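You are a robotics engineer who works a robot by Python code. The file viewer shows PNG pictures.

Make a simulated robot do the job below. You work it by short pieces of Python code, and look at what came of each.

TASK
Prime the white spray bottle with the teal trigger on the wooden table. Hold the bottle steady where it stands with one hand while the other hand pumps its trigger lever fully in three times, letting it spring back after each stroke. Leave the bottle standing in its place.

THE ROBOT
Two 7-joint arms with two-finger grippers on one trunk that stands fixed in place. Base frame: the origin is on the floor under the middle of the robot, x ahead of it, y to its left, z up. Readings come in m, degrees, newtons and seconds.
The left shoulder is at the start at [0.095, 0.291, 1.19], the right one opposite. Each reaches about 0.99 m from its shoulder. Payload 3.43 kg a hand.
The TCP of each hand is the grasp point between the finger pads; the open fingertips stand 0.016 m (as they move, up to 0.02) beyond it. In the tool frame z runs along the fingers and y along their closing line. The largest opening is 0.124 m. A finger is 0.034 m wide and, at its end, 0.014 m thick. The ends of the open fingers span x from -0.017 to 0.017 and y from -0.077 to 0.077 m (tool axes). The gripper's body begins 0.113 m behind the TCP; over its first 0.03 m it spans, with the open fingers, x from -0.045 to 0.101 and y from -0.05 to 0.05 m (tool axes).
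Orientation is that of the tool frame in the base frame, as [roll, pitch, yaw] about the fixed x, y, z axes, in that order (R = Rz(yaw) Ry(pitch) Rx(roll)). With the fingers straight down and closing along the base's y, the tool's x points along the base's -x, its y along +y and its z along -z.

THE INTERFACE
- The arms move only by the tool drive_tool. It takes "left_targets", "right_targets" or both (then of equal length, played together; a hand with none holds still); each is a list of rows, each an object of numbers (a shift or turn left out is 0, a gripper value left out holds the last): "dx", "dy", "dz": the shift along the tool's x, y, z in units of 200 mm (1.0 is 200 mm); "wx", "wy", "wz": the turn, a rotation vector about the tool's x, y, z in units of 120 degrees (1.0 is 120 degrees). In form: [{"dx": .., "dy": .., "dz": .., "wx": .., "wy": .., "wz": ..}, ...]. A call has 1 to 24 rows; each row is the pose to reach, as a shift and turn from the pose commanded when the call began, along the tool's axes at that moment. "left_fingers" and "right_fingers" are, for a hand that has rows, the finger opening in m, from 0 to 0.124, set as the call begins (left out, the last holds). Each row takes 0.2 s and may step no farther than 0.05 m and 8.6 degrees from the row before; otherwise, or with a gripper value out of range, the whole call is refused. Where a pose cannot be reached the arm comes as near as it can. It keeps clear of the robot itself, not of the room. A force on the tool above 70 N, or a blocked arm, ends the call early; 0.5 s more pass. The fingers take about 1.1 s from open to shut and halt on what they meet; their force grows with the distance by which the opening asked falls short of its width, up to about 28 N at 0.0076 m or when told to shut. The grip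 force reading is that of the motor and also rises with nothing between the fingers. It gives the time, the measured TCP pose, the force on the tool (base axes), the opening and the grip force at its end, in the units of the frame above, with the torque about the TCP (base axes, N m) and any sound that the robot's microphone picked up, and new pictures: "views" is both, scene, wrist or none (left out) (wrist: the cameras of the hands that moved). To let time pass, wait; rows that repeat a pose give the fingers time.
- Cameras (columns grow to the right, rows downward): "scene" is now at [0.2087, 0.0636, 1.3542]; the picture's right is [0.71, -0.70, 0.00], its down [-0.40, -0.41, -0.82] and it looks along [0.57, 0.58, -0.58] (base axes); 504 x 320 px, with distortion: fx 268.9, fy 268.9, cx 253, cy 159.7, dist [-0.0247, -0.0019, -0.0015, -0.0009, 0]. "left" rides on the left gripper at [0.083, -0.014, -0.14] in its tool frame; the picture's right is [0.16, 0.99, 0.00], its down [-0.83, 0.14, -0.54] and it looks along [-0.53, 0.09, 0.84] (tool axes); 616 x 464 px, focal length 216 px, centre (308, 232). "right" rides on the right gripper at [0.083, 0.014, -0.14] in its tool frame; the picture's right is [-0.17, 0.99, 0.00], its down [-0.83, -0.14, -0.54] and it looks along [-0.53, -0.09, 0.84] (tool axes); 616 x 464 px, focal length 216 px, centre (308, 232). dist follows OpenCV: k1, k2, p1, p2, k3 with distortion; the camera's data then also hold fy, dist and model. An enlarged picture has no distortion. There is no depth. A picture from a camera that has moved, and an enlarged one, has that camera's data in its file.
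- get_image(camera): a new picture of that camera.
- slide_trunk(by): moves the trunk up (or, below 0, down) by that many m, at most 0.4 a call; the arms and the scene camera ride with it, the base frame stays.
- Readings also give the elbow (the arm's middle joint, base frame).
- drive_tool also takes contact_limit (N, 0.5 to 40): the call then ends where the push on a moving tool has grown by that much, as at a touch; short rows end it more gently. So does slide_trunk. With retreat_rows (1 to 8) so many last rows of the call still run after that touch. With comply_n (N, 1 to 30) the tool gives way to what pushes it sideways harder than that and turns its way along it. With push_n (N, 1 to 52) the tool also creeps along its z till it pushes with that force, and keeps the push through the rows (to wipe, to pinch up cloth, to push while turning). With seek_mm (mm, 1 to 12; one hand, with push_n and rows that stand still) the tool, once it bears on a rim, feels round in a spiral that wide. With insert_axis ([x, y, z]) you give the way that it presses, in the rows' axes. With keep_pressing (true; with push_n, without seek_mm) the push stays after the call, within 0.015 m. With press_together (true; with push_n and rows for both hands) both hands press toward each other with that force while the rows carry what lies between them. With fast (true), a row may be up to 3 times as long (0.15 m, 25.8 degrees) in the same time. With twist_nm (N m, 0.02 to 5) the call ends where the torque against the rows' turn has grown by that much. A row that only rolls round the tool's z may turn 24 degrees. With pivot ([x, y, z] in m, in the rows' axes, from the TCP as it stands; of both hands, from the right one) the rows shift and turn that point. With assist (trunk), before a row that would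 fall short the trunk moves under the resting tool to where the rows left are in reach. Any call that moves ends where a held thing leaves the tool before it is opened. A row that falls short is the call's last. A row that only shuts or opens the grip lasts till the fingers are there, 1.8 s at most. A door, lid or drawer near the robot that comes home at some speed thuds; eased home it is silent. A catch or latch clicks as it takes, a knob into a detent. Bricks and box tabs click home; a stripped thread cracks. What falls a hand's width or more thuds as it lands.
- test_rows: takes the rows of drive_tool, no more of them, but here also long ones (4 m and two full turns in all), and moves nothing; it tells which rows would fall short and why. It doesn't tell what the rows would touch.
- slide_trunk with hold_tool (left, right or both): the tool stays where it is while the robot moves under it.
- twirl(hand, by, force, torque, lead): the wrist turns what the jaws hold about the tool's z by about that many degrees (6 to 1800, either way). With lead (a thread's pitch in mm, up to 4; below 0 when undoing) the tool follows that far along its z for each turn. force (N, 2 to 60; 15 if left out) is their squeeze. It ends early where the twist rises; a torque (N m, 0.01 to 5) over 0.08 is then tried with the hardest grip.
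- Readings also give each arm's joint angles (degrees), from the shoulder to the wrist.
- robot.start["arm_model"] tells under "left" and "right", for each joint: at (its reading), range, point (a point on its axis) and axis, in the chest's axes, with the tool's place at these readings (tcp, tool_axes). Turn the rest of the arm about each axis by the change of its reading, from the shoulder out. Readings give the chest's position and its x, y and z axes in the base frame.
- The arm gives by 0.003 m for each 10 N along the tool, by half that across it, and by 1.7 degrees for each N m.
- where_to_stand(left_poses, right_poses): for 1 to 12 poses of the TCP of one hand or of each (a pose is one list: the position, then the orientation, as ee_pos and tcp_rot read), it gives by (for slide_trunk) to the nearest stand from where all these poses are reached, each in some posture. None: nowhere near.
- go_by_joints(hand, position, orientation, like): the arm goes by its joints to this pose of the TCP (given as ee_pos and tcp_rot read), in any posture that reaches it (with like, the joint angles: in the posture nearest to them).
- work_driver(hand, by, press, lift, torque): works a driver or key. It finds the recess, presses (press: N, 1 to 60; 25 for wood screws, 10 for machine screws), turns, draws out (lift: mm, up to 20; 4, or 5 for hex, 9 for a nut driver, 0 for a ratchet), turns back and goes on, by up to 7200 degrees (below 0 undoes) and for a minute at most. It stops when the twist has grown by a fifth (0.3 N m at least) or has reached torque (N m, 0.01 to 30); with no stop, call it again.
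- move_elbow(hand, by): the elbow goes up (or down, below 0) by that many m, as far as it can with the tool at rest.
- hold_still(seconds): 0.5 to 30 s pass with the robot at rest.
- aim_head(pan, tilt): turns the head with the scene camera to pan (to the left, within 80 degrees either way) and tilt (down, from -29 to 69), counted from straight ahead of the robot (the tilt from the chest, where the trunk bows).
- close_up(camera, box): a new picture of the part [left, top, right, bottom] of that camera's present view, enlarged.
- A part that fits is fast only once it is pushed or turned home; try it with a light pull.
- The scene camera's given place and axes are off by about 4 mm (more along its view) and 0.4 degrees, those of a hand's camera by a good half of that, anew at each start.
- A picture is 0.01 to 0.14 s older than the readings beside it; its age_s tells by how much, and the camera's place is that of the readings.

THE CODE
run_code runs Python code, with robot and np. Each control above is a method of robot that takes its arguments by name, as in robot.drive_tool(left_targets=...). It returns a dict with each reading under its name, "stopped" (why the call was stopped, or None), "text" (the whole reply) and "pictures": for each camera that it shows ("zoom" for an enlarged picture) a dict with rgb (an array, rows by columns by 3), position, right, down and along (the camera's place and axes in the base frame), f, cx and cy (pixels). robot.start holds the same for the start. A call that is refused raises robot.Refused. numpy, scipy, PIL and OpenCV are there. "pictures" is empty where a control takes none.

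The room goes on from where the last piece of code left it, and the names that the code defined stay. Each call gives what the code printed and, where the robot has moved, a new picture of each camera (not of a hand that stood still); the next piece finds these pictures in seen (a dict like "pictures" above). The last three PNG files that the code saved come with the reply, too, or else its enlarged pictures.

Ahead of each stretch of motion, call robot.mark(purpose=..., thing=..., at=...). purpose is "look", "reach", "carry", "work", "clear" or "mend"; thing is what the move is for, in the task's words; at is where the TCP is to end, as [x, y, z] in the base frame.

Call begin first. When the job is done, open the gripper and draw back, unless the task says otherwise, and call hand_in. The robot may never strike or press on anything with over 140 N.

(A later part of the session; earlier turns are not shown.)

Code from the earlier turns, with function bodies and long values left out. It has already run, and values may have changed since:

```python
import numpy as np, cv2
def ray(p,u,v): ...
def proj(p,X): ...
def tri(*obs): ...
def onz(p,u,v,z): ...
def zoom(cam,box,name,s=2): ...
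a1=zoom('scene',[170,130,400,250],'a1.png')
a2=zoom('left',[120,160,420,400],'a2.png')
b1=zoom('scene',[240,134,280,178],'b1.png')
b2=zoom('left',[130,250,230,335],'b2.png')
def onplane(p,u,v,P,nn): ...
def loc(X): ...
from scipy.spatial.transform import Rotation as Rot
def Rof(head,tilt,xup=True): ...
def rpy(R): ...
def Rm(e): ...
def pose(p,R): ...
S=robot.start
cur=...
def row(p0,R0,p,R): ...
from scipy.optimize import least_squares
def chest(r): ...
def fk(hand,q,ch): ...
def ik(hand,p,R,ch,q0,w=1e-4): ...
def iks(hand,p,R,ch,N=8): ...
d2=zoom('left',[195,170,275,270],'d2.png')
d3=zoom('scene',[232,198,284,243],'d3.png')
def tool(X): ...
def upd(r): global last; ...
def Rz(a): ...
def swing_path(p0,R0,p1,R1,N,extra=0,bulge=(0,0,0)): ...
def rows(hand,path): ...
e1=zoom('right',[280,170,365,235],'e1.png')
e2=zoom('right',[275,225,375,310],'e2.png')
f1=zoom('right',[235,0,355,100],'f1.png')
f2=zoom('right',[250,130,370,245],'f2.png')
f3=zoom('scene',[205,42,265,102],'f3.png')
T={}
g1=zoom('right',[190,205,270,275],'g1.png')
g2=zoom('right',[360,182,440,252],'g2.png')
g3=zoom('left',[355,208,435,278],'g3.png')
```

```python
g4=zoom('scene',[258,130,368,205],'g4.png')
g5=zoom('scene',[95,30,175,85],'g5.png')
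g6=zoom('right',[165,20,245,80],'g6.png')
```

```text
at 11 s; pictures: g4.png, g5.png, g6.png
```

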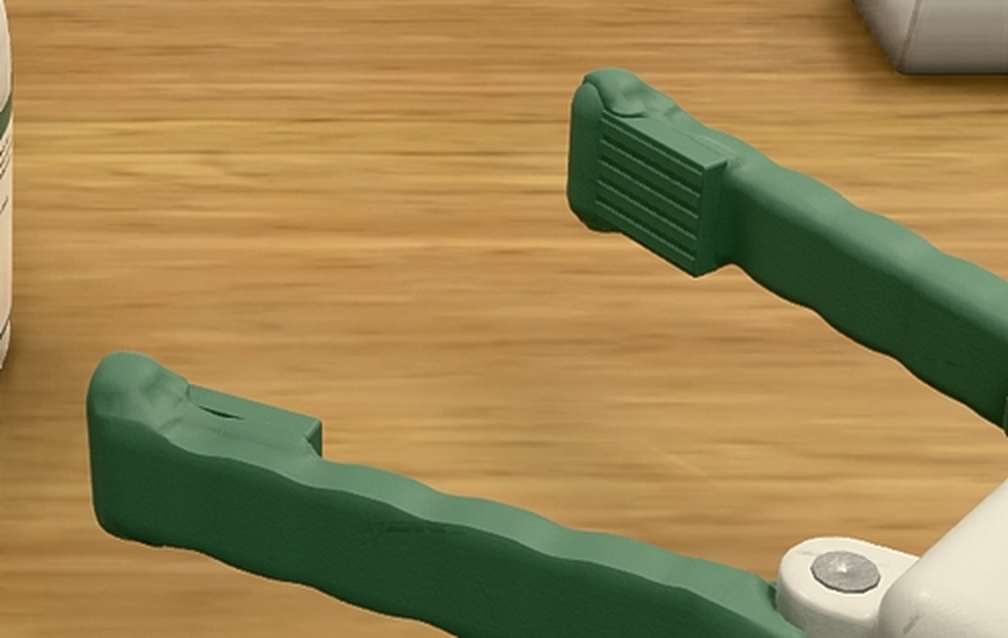

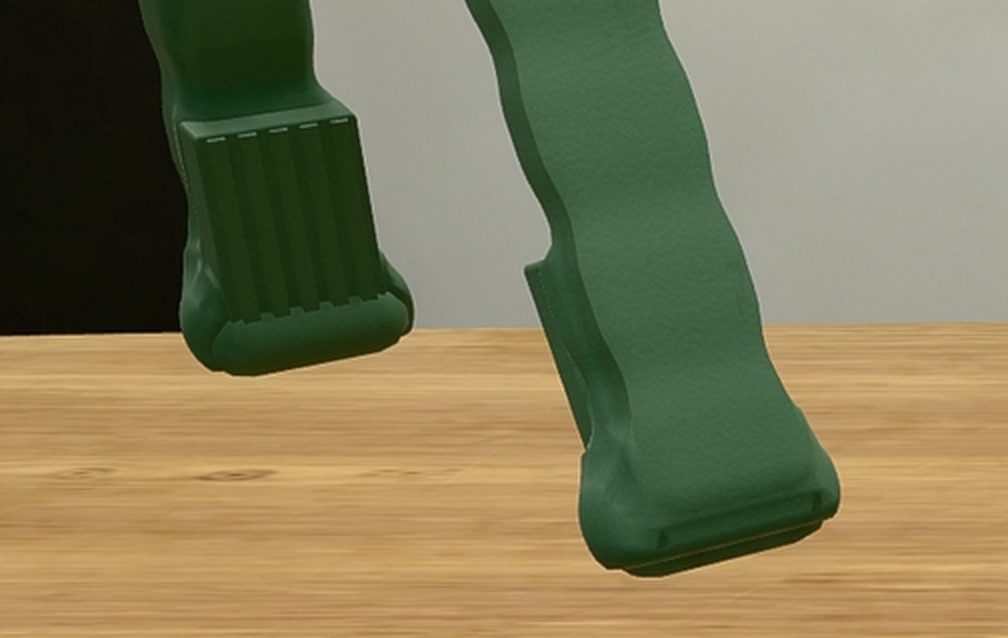

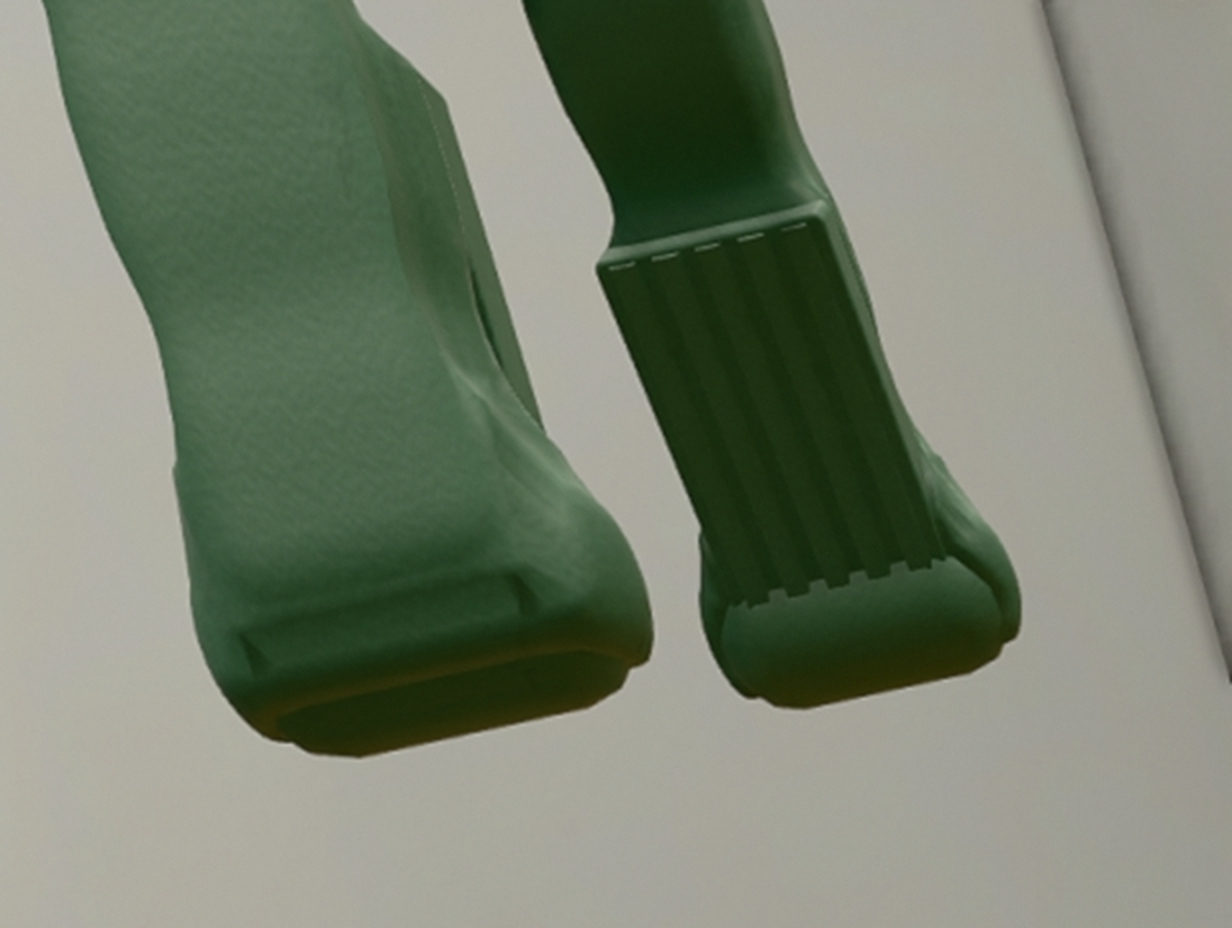

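```python
for nm in 'a1 a3 b1 c1 d1 d3 f3 g4 g5'.split(): globals()[nm]['cam']=0
for nm in 'a2 b2 d2 g3'.split(): globals()[nm]['cam']=1
for nm in 'c2 e1 e2 f1 f2 g1 g2 g6'.split(): globals()[nm]['cam']=2
HL0=(np.array(S['left_ee_pos']),Rm(S['left_tcp_rot']));HL1=cur['left'];HR1=cur['right']
padobs=[(g1,HR1,1,-1,540,484),(g1,HR1,-1,-1,696,824),(g2,HR1,1,1,469,480),(g2,HR1,-1,1,453,870),
(g4,HR1,1,1,704,169),(g4,HR1,-1,1,696,277),(g4,HR1,1,-1,321,420),
(g3,HL1,1,1,537,434),(g3,HL1,-1,1,377,796),(d2,HL0,1,-1,474,427),(d2,HL0,-1,-1,490,717),
(g5,HL1,1,1,188,137),(g5,HL1,-1,1,356,115),(g5,HL1,1,-1,525,268),(g6,HL1,1,1,597,266),(g6,HL1,-1,1,822,210),(g6,HL1,-1,-1,446,100)]
W=dict(line0=[(e1,238,363),(f1,240,136),(f3,382,151),(b1,409,284),(b2,248,570)],
 line1=[(e1,790,154),(f3,603,39),(b1,600,65)],
 rib1=[(e1,367,469),(f1,372,237),(f3,485,218),(b1,506,332)],
 rib4=[(e1,521,417),(f1,536,206),(f3,546,189),(b1,559,273)],
 labTL=[(e2,427,626),(f2,408,518),(d3,485,307)],labBL=[(e2,482,839),(f2,487,823),(d3,484,561)],
 labTR=[(e2,871,444),(f2,875,366)],labBR=[(e2,886,670),(f2,895,679)],
 ant=[(e1,1044,226),(f3,219,428),(b1,80,119),(a2,911,562)],
 read=[(e1,719,724),(a1,224,256),(a2,860,332)],
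 mat1=[(a1,536,121),(a2,748,673)],mat2=[(a1,833,119),(a2,500,782)],dev1=[(a1,262,284),(a2,784,319),(e1,756,862)],dev2=[(a1,29,282),(a2,1094,141)])
def corr(p,x):
    c=x[6*p['cam']:6*p['cam']+6];M=np.c_[p['right'],p['down'],p['along']];q={k:v for k,v in p.items()}
    q['position']=p['position']+M@c[:3];M2=M@Rot.from_rotvec(c[3:]).as_matrix();q['right'],q['down'],q['along']=M2.T;return q
def BA():
    names=list(W);X0=np.concatenate([tri(*W[k])[0] for k in names])
    sig=np.r_[.004,.004,.008,[.007]*3,([.0025,.0025,.004]+[.004]*3)*2]
    def res(p,x,X,u,v):
        q=corr(p,x);return (proj(q,X)-[u,v])/p['f']*((X-q['position'])@q['along'])/0.0005
    def f(x):
        o=[x[:18]/sig]
        for p,H,sx,sy,u,v in padobs: o.append(res(p,x,H[0]+H[1]@(x[18:21]*[sx,sy,1]),u,v)*1.5)
        for i,k in enumerate(names):
            for p,u,v in W[k]: o.append(res(p,x,x[21+3*i:24+3*i],u,v)*(0.4 if p is a1 or p is a2 else 1))
        return np.concatenate(o)
    s=least_squares(f,np.r_[np.zeros(18),.0125,.057,-.025,X0],loss='soft_l1',x_scale=0.001)
    print(s.x[:18].reshape(3,6),s.x[18:21],np.std(s.fun),abs(s.fun).max())
    return s.x,{k:s.x[21+3*i:24+3*i] for i,k in enumerate(names)}
cal,T=BA()
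for k in T: print(k,T[k])
for a,b in [('line0','line1'),('labTL','labTR'),('labBL','labBR')]:
    d=T[b]-T[a];print(np.degrees(np.arctan2(d[1],d[0])),d)
```

```text
[[-0.0025  0.0054  0.0069 -0.0018  0.0032  0.0052]
 [ 0.0023 -0.0003 -0.0015  0.0051  0.001   0.0001]
 [ 0.0023 -0.0024 -0.0059 -0.0015 -0.0015 -0.0038]] [ 0.0123  0.0561 -0.0227] 0.5248410287936692 1.8144925050817153
line0 [0.5521 0.414  1.0179]
line1 [0.6154 0.4335 1.021 ]
rib1 [0.564  0.4051 1.0075]
rib4 [0.5812 0.4102 1.0076]
labTL [0.5387 0.3894 0.8362]
labBL [0.5383 0.389  0.7674]
labTR [0.6251 0.4167 0.8357]
labBR [0.6247 0.4167 0.7651]
ant [0.6862 0.6552 0.8837]
read [0.6102 0.6201 0.8046]
mat1 [0.9902 0.623  0.7529]
mat2 [1.2002 0.427  0.7491]
dev1 [0.6118 0.5807 0.7999]
dev2 [0.4937 0.7    0.8012]
17.178386745823357 [0.0633 0.0196 0.003 ]
17.488618916845674 [ 0.0864  0.0272 -0.0006]
17.79310758933102 [ 0.0864  0.0277 -0.0023]
at 11 s; pictures: none, as the robot has not moved
```

```python
th=np.radians(17.3);h=np.array([np.cos(th),np.sin(th),0]);n=np.array([-h[1],h[0],0]);C=np.array([0.5761,0.4215,0]);Z=np.array([0,0,1.])
def loc(X): return np.array([(X-C)@h,(X-C)@n,X[2]])
def wor(a,b,z): return C+a*h+b*n+z*Z
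F1=corr(f1,cal);F2=corr(f2,cal)
print('tip',loc(tri((corr(e1,cal),860,690),(F1,912,775),(corr(f3,cal),637,460))[0]))
for nm,p,uv,off in [('trig top front',F1,(862,296),-.007),('trig top back',F1,(795,345),-.007),('knee front',F1,(937,565),-.007),('knee back',F1,(876,565),-.007),('tip front',F1,(935,765),-.007),('tip back',F1,(890,772),-.007),
 ('collar TL',F1,(424,622),0.005),('collar BL',F1,(459,801),0.005),('collar TR',F1,(694,567),-.005),('collar BR',F1,(720,748),-.005),('neck L',F1,(510,925),.004),('neck R',F1,(722,925),-.004),
 ('shroud low',F1,(285,657),-.011),('shroud rear low',F1,(228,612),-.011),('shroud rear up',F1,(220,300),-.011),('shroud notch',F1,(420,505),-.011),('shroud front low',F1,(900,262),-.011),('noz low',F1,(1000,205),-.008),
 ('body L top',F2,(316,390),.009),('body L mid',F2,(370,600),.009),('body L bot',F2,(435,825),.009),('body R top',F2,(878,290),-.009),('body R mid',F2,(893,520),-.009),('body R bot',F2,(904,700),-.009)]:
    print(nm,loc(onplane(p,*uv,C+n*off,n)))
```

```text
tip [ 0.041  -0.0057  0.9503]
trig top front [ 0.0394 -0.007   0.996 ]
trig top back [ 0.0307 -0.007   0.9931]
knee front [ 0.0459 -0.007   0.9707]
knee back [ 0.0379 -0.007   0.972 ]
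tip front [ 0.0434 -0.007   0.9508]
tip back [ 0.0371 -0.007   0.9512]
collar TL [-0.0155  0.005   0.9759]
collar BL [-0.0159  0.005   0.9579]
collar TR [ 0.0157 -0.005   0.9756]
collar BR [ 0.0157 -0.005   0.9577]
neck L [-0.013   0.004   0.9438]
neck R [ 0.0129 -0.004   0.939 ]
shroud low [-0.0357 -0.011   0.9758]
shroud rear low [-0.0406 -0.011   0.9807]
shroud rear up [-0.0332 -0.011   1.0052]
shroud notch [-0.0169 -0.011   0.9861]
shroud front low [ 0.0426 -0.011   0.9979]
noz low [ 0.0567 -0.008   1.0012]
body L top [-0.0515  0.009   0.8512]
body L mid [-0.0529  0.009   0.8066]
body L bot [-0.0532  0.009   0.7485]
body R top [ 0.0519 -0.009   0.8449]
body R mid [ 0.0517 -0.009   0.796 ]
body R bot [ 0.0514 -0.009   0.7508]
at 11 s; pictures: none, as the robot has not moved
```

```python
def ease(N): 
    s=np.arange(1,N+1)/N; return 0.4*s+0.6*(3*s*s-2*s**3)
def slerp(R0,R1,s): return R0@Rot.from_rotvec(Rot.from_matrix(R0.T@R1).as_rotvec()*s).as_matrix()
RL=Rof(17.3-90,2,False)@Rz(-6);print(RL)
preL=wor(0.015,0.055,0.953)
N=20
p0,R0=cur['left']
pl=[(p0+(preL-p0)*s+n*0.03*4*s*(1-s),slerp(R0,RL,s)) for s in ease(N)]
G=wor(-0.0005,0,0.826)
def rpath(hd,t):
    R=Rof(hd,t);p0,R0=cur['right'];g=G+0.004*R[:,2];c=g-0.11*R[:,2]
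    return [((1-s)**2*p0+2*s*(1-s)*c+s*s*g,slerp(R0,R,min(1,s*1.5))) for s in ease(N)]
print(robot.test_rows(left_targets=rows('left',pl))['text'])
ch=chest(last)
for hd in (88,91,94,97,100):
    pr=rpath(hd,7);q,e=ik('right',*pr[-1],ch,np.array(last['right_joint angles']))
    print(hd,q.round(0),round(e,4),robot.test_rows(left_targets=rows('left',pl),right_targets=rows('right',pr))['text'])
```

```text
[[-0.1101  0.9484  0.2972]
 [ 0.0021  0.2992 -0.9542]
 [-0.9939 -0.1045 -0.0349]]
every row is in reach
88 [ 114.  -15.  -83.   68.  -12.    3. -113.] 0.0 every row is in reach
91 [ 114.  -15.  -83.   65.  -13.    8. -113.] 0.0 every row is in reach
94 [ 116.  -16.  -85.   62.  -13.   13. -112.] 0.0 every row is in reach
97 [ 117.  -17.  -85.   59.  -14.   18. -112.] 0.0 right hand would fall short: row 20 (row 20: the arm would meet the robot's body; short by 0.008 m and 0.0 degrees; no clear posture reaches the last pose from here; it does with the tool turned by [11.0, 0.0, -11.0] degrees about the base axes; with assist the robot looks for a place from which the rows are in reach)
100 [ 118.  -18.  -85.   55.  -16.   24. -113.] 0.0 right hand would fall short: row 18, 19, 20 (row 18: the arm would meet the robot's body; short by 0.004 m and 0.0 degrees; no clear posture reaches the last pose from here; it does with the tool turned by [11.0, 1.0, -11.0] degrees about the base axes; with assist the robot looks for a place from which the rows are in reach)
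at 11 s; pictures: scene
```

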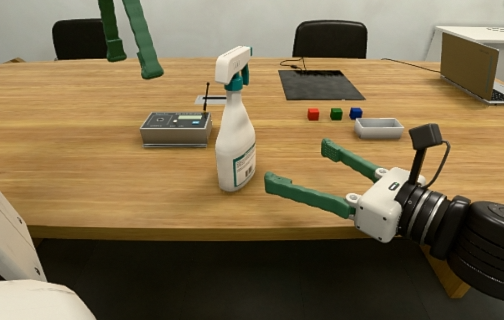

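```python
preL=wor(0.015,0.055,0.951)
p0,R0=cur['left']
pl=[(p0+(preL-p0)*s+n*0.03*4*s*(1-s),slerp(R0,RL,s)) for s in ease(N)]
pr=rpath(92,7)
t=robot.test_rows(left_targets=rows('left',pl),right_targets=rows('right',pr))['text'];print(t)
if t.startswith('every'):
    robot.mark(purpose='reach',thing='white spray bottle',at=[float(v) for v in pr[-1][0]])
    r=robot.drive_tool(left_targets=rows('left',pl),right_targets=rows('right',pr),left_fingers=0.078,right_fingers=0.124);upd(r);print(r['text'])
    print(loc(cur['left'][0]),loc(cur['right'][0]))
```

```text
every row is in reach
t: 15.8
left_ee_pos: [0.5748, 0.4781, 0.9494]
left_tcp_rot: [-108.0, 83.7, 179.4]
left_contact_force: [-0.3, -0.3, 0.3]
left_torque: [-0.01, -0.02, 0.01]
left_finger_gap: 0.0784
left_grip_force: 0.1
left_joint angles: [118.1, 94.3, -79.6, 93.8, 1.1, 73.2, 92.4]
left_elbow: [0.1501, 0.6791, 0.9868]
right_ee_pos: [0.5761, 0.4229, 0.8248]
right_tcp_rot: [177.6, -83.0, 94.5]
right_contact_force: [-0.1, -0.7, 0.2]
right_torque: [-0.02, 0.04, 0.01]
right_finger_gap: 0.124
right_grip_force: 0.1
right_joint angles: [113.1, -15.1, -80.5, 64.9, -16.7, 8.4, -116.1]
right_elbow: [0.4869, -0.162, 0.8624]
left joints allow a turn about the tool's z of: [310.0, -80.0]
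right joints allow a turn about the tool's z of: [60.0, -10.0]
trunk travel left (down, up): [-0.143, 0.448]
chest position: [0.1301, -0.0013, 0.9974]
chest axes: [[0.7249, 0.0001, -0.6888], [0.0, 1.0, 0.0002], [0.6888, -0.0001, 0.7249]]
head pan, tilt: [45.6, 35.1]
[0.0156 0.0544 0.9494] [0.0004 0.0013 0.8248]
at 16 s; pictures: scene, right, left
```

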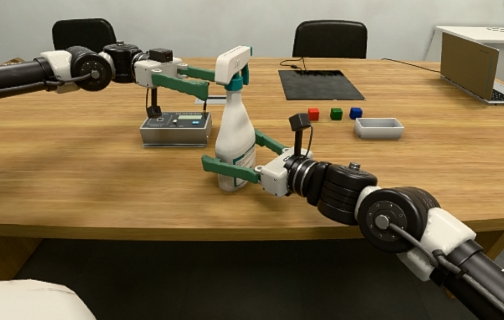

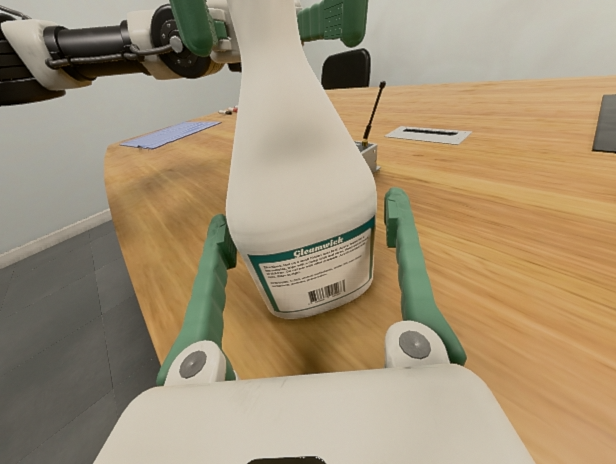

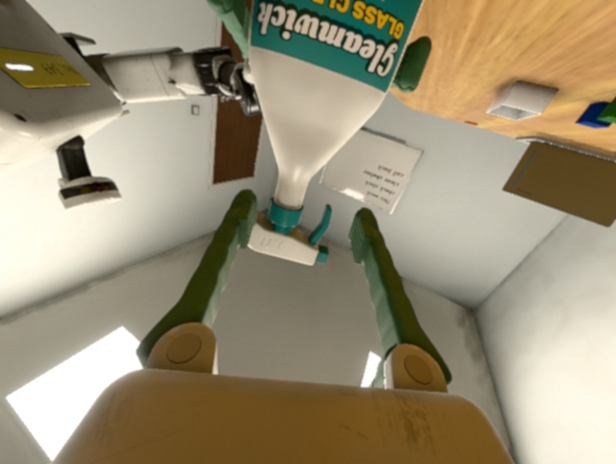

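```python
def zc(cam,box,name):
    z=zoom(cam,box,name);z['cam']=['scene','left','right'].index(cam);return z
h1=zc('right',[200,170,420,330],'h1.png');H1=corr(h1,cal)
for k in ('labTL','labTR','labBL','labBR'): print(k,proj(H1,T[k]))
h2=zc('left',[225,165,385,285],'h2.png');H2=corr(h2,cal)
for k,v in dict(tip=(0.0434,.007,.9508),knee=(.0459,.007,.9707),colBL=(-.016,0,.958),colBR=(.016,0,.958),rib1=(*(loc(T['rib1'])*[1,-1,1]),),rib4=(*(loc(T['rib4'])*[1,-1,1]),)).items(): print(k,proj(H2,wor(*v)))
h3=zc('left',[200,0,440,130],'h3.png')
```

```text
labTL [264.2913 490.1551]
labTR [972.3144 269.9382]
labBL [413.1313 806.2497]
labBR [954.9136 620.3986]
tip [836.8171 347.8362]
knee [805.5166 485.7378]
colBL [366.202 261.258]
colBR [611.3288 323.0131]
rib1 [281.8205 628.5033]
rib4 [413.2071 658.2513]
at 16 s; pictures: h1.png, h2.png, h3.png
```

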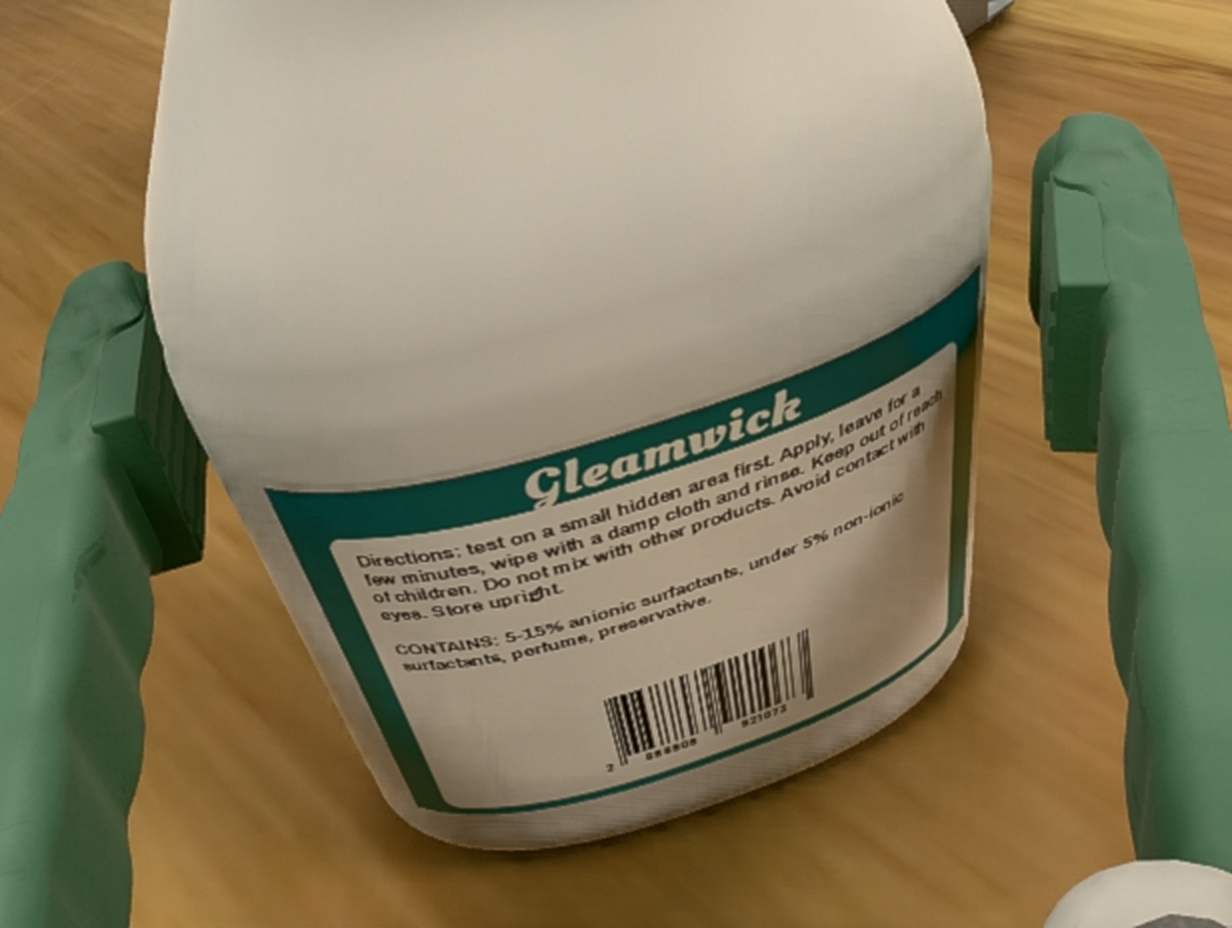

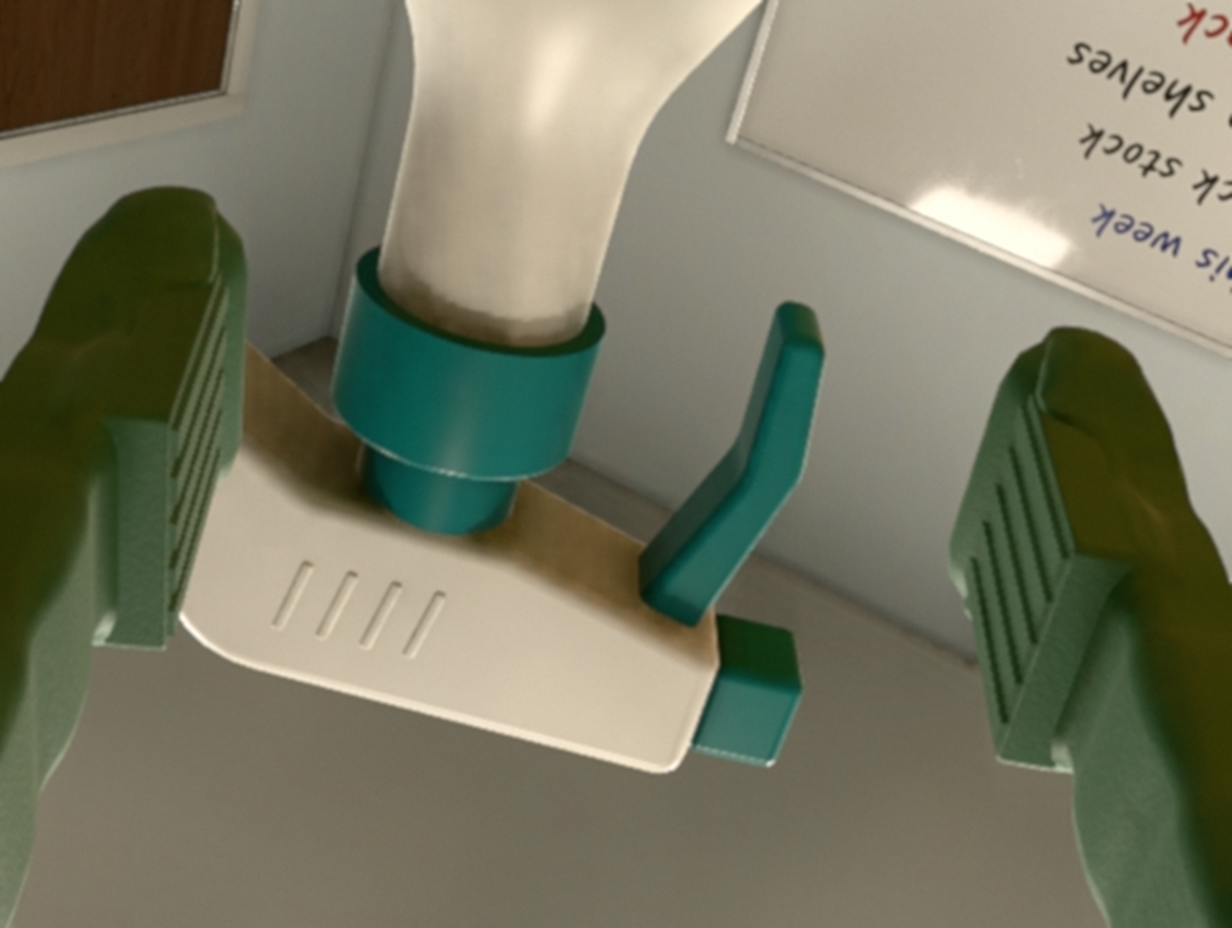

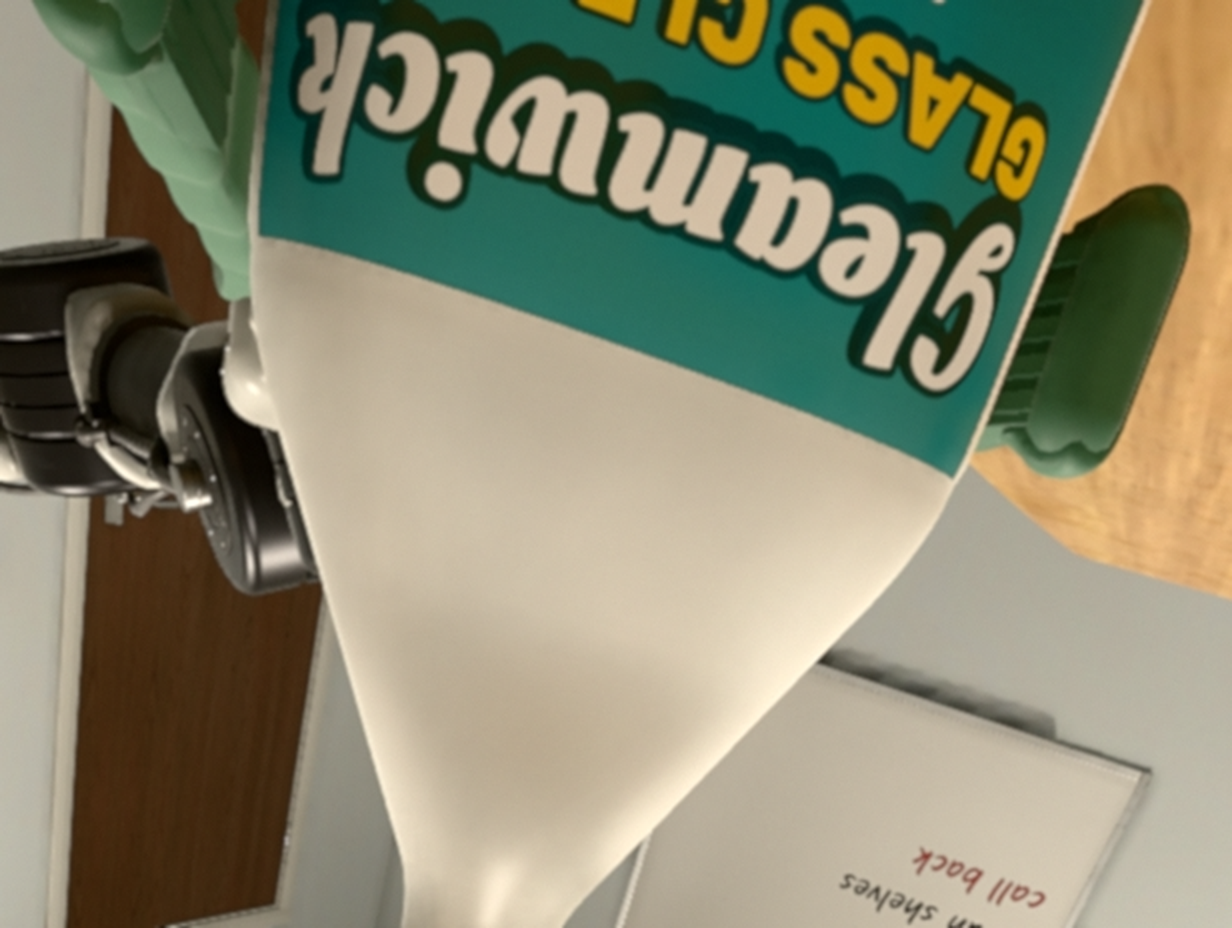

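```python
def brief(r):
    print('t',r['t'],'stopped',r['stopped'])
    for hd in('left','right'):
        F=np.array(r[hd+'_contact_force']);print(' ',hd,loc(np.array(r[hd+'_ee_pos'])),'F(h,n,z)',np.round([F@h,F@n,F[2]],1),'M',r[hd+'_torque'],'gap',r[hd+'_finger_gap'],'grip',r[hd+'_grip_force'])
    for l in r['text'].split('\n'):
        if not l.startswith(('left','right','t:','trunk t','chest','head pan')): print('  >>',l)
robot.mark(purpose='reach',thing='white spray bottle',at=[float(v) for v in cur['right'][0]])
r=robot.drive_tool(right_targets=[{}],right_fingers=0.0985);upd(r);brief(r)
i1=zc('right',[200,170,420,330],'i1.png');i2=zc('left',[225,165,385,285],'i2.png');i3=zc('scene',[205,42,265,102],'i3.png')
```

```text
t 17.1 stopped None
  left [0.0155 0.0545 0.9494] F(h,n,z) [-0.1  0.3  0.1] M [-0.01, -0.02, 0.0] gap 0.0784 grip 0.2
  right [0.0005 0.0014 0.8245] F(h,n,z) [0.4 0.3 0.1] M [-0.03, -0.01, 0.08] gap 0.1043 grip 16.7
at 17 s; pictures: scene, right, i1.png, i2.png, i3.png
```

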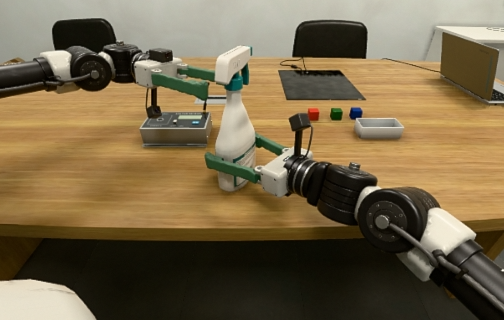

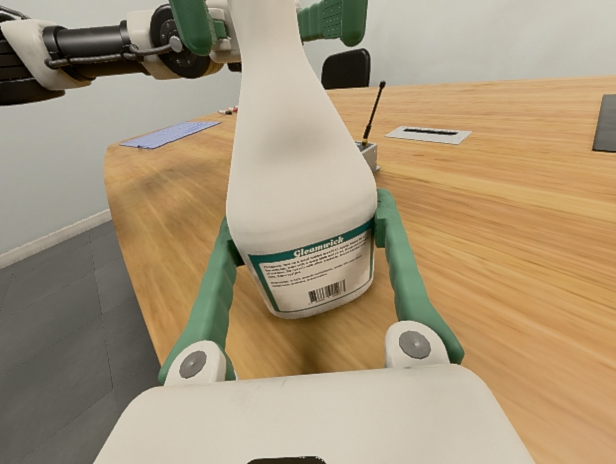

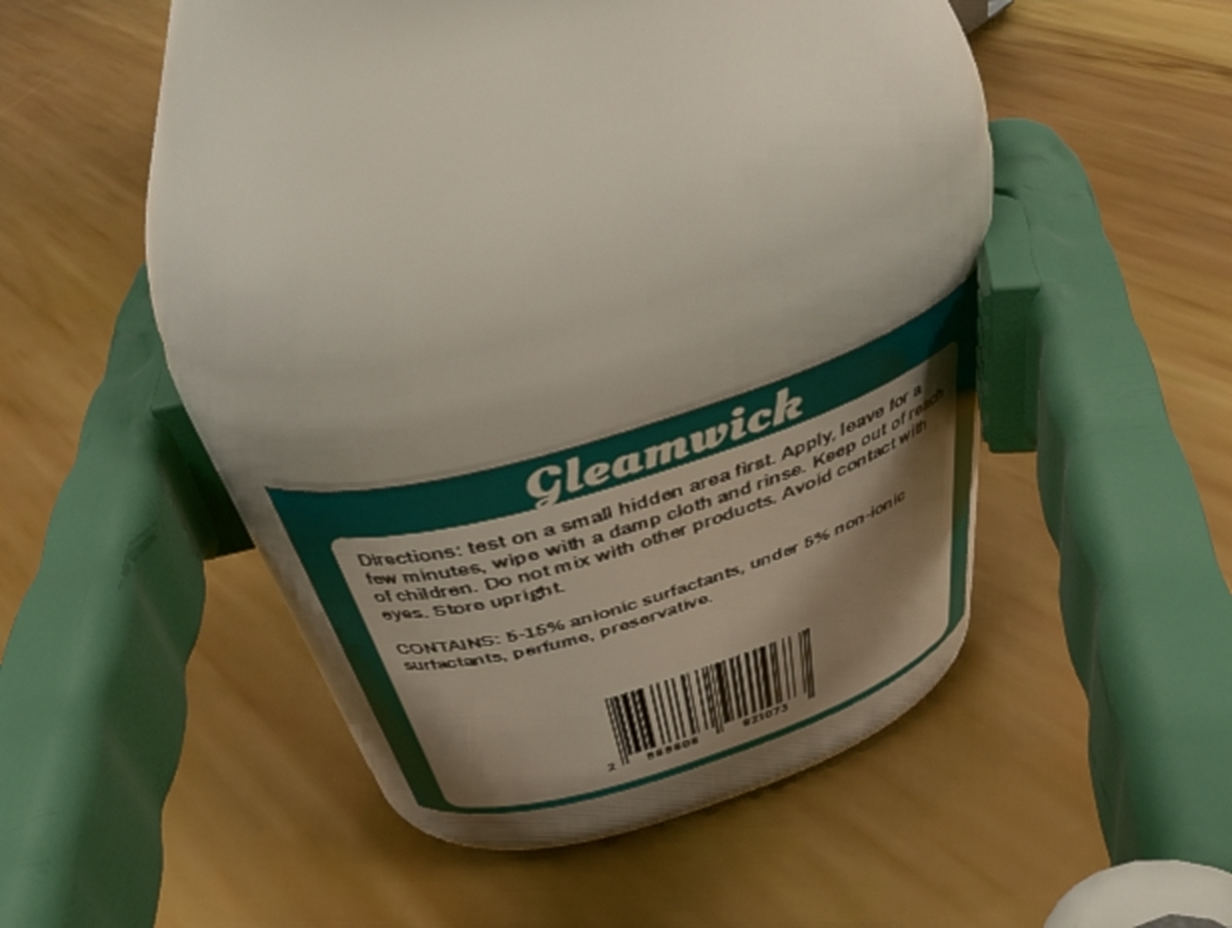

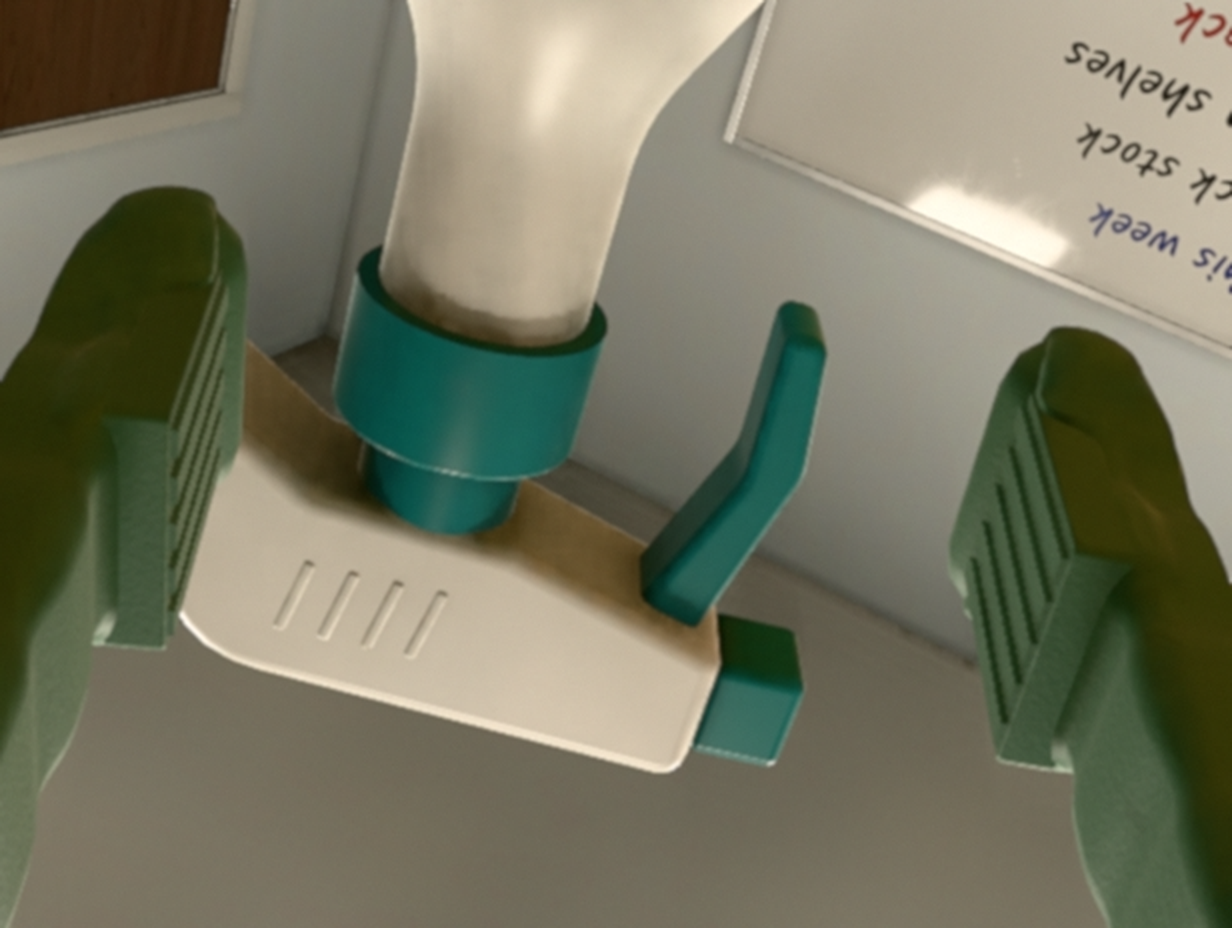

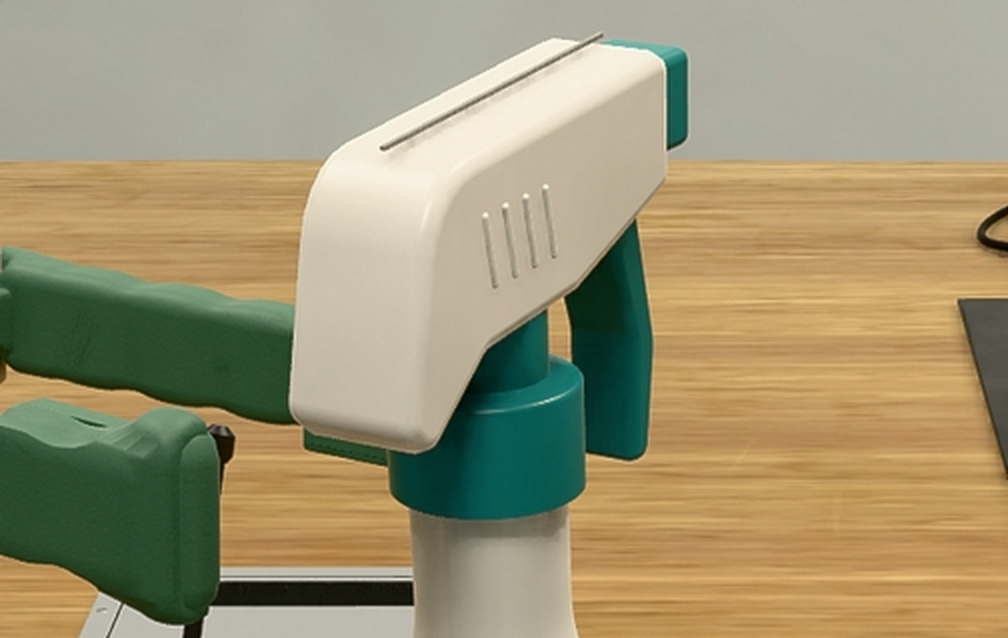

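```python
def shift_rows(hand,deltas):
    p,R=cur[hand];return [row(p,R,p+d,R) for d in deltas]
tgt=wor(0.0125,-0.005,0.9495);D=tgt-cur['left'][0]
robot.mark(purpose='reach',thing='teal trigger lever',at=[float(v) for v in tgt])
r=robot.drive_tool(left_targets=shift_rows('left',[(D-(D@h)*h)*s+(D@h)*h*min(1,2.5*s) for s in ease(6)]),left_fingers=0.070);upd(r);brief(r)
j1=zc('left',[225,165,385,305],'j1.png');j2=zc('scene',[195,42,275,112],'j2.png');j3=zc('right',[170,0,370,100],'j3.png')
```

```text
t 18.8 stopped None
  left [ 0.0125 -0.0046  0.9514] F(h,n,z) [ 0.1 -0.1 -0.2] M [-0.02, 0.0, -0.04] gap 0.0702 grip 0.0
  right [0.0005 0.0014 0.8245] F(h,n,z) [-0.2  0.6 -0.5] M [0.06, -0.05, -0.02] gap 0.1043 grip 16.3
at 19 s; pictures: scene, left, j1.png, j2.png, j3.png
```

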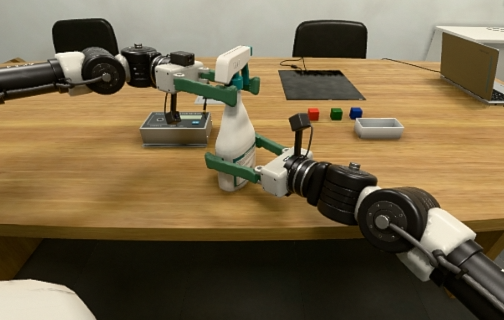

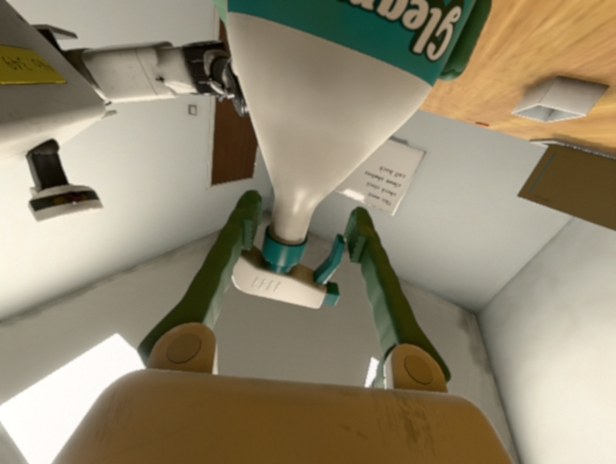

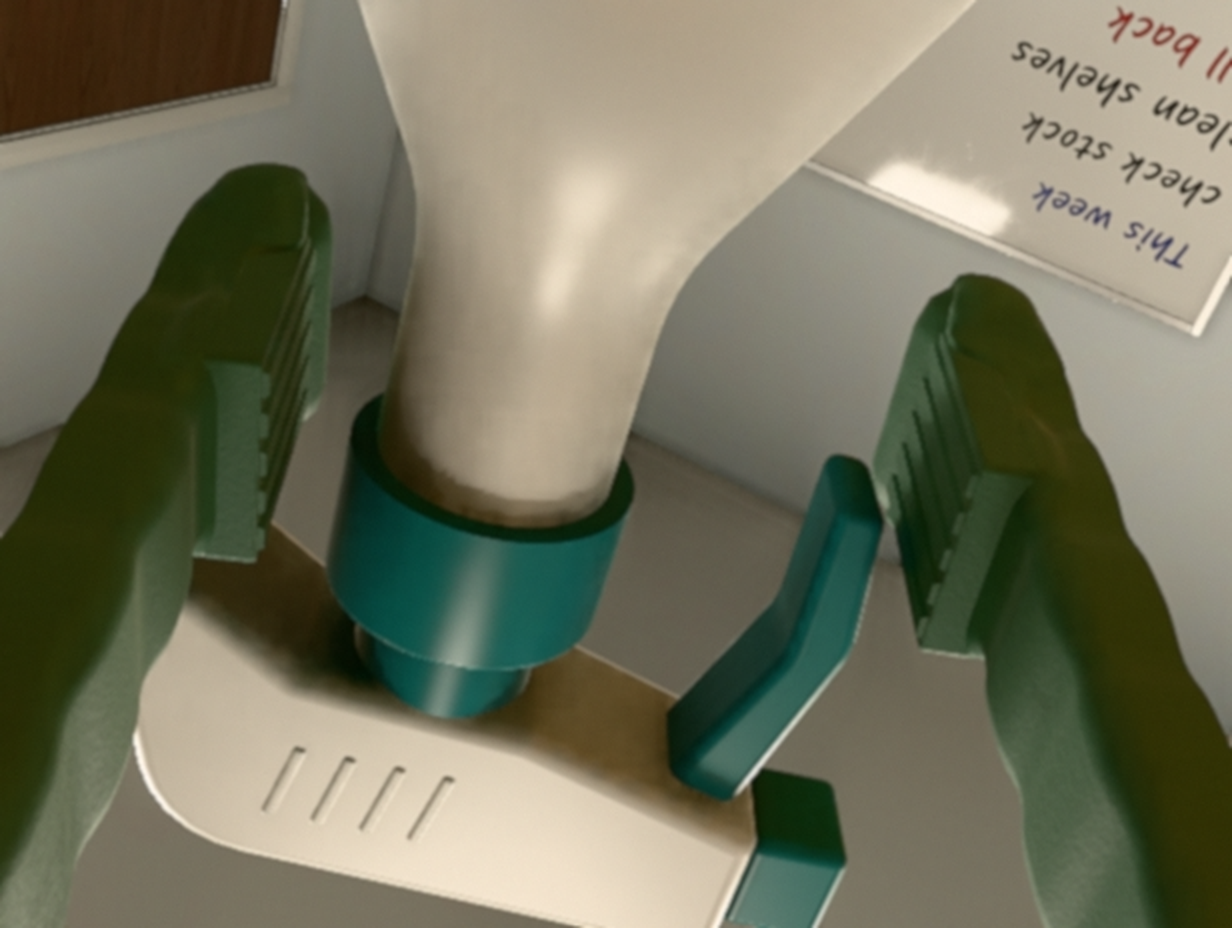

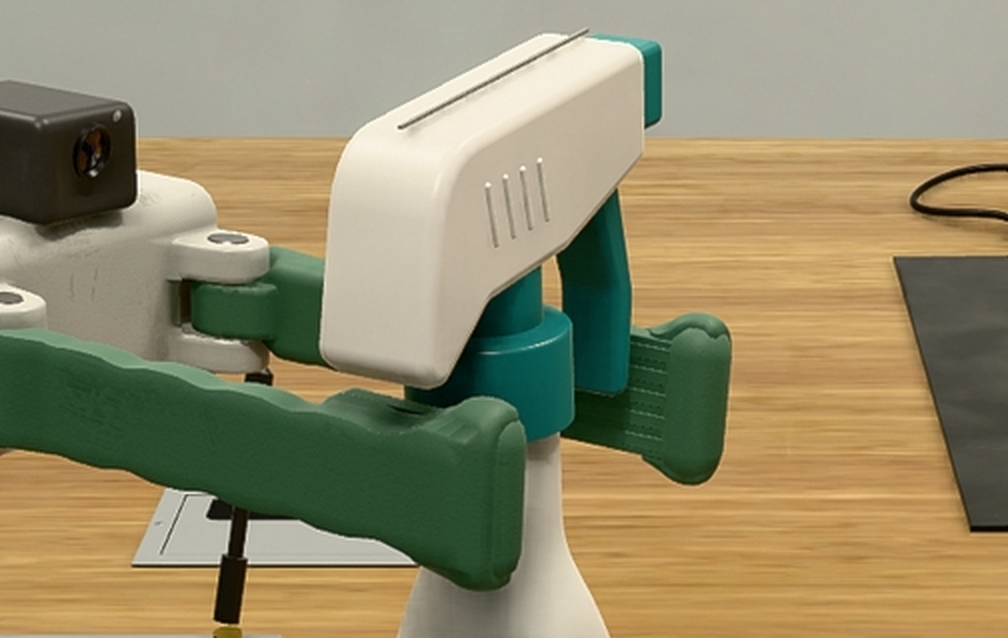

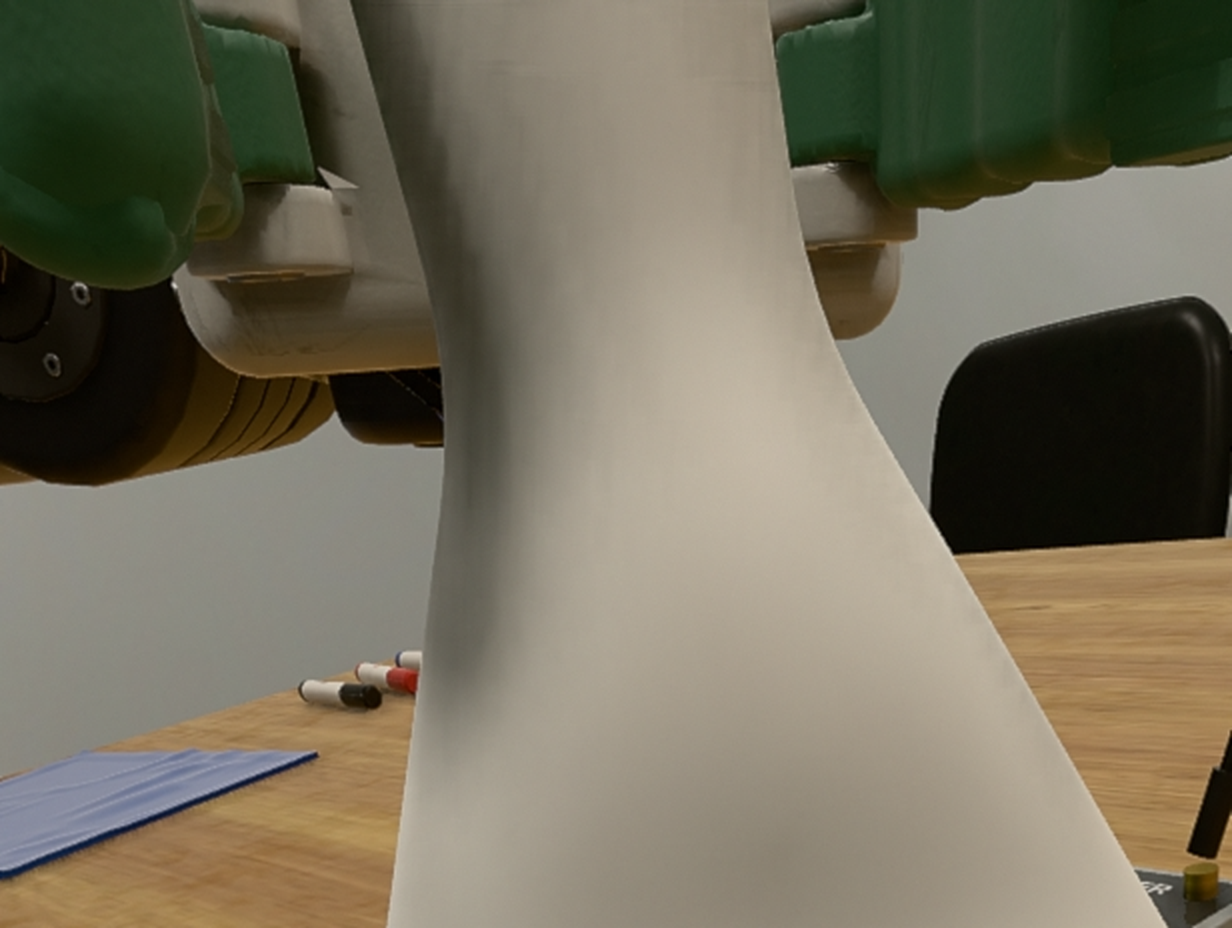

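```python
robot.mark(purpose='work',thing='teal trigger lever',at=[float(v) for v in wor(0.004,-0.005,0.951)])
r=robot.drive_tool(left_targets=shift_rows('left',[-0.0045*h,-0.0045*h]),left_fingers=0.049);upd(r);brief(r)
k1=zc('left',[225,165,385,305],'k1.png');k2=zc('scene',[195,42,275,112],'k2.png')
```

```text
t 19.4 stopped None
  left [ 0.0085 -0.0045  0.9506] F(h,n,z) [ 2.5 -1.2  0.1] M [-0.01, 0.15, 0.03] gap 0.0516 grip 5.7
  right [-0.0011  0.0026  0.8251] F(h,n,z) [-1.   0.9  1.1] M [-0.05, -0.28, 0.0] gap 0.1043 grip 16.2
at 19 s; pictures: scene, left, k1.png, k2.png
```

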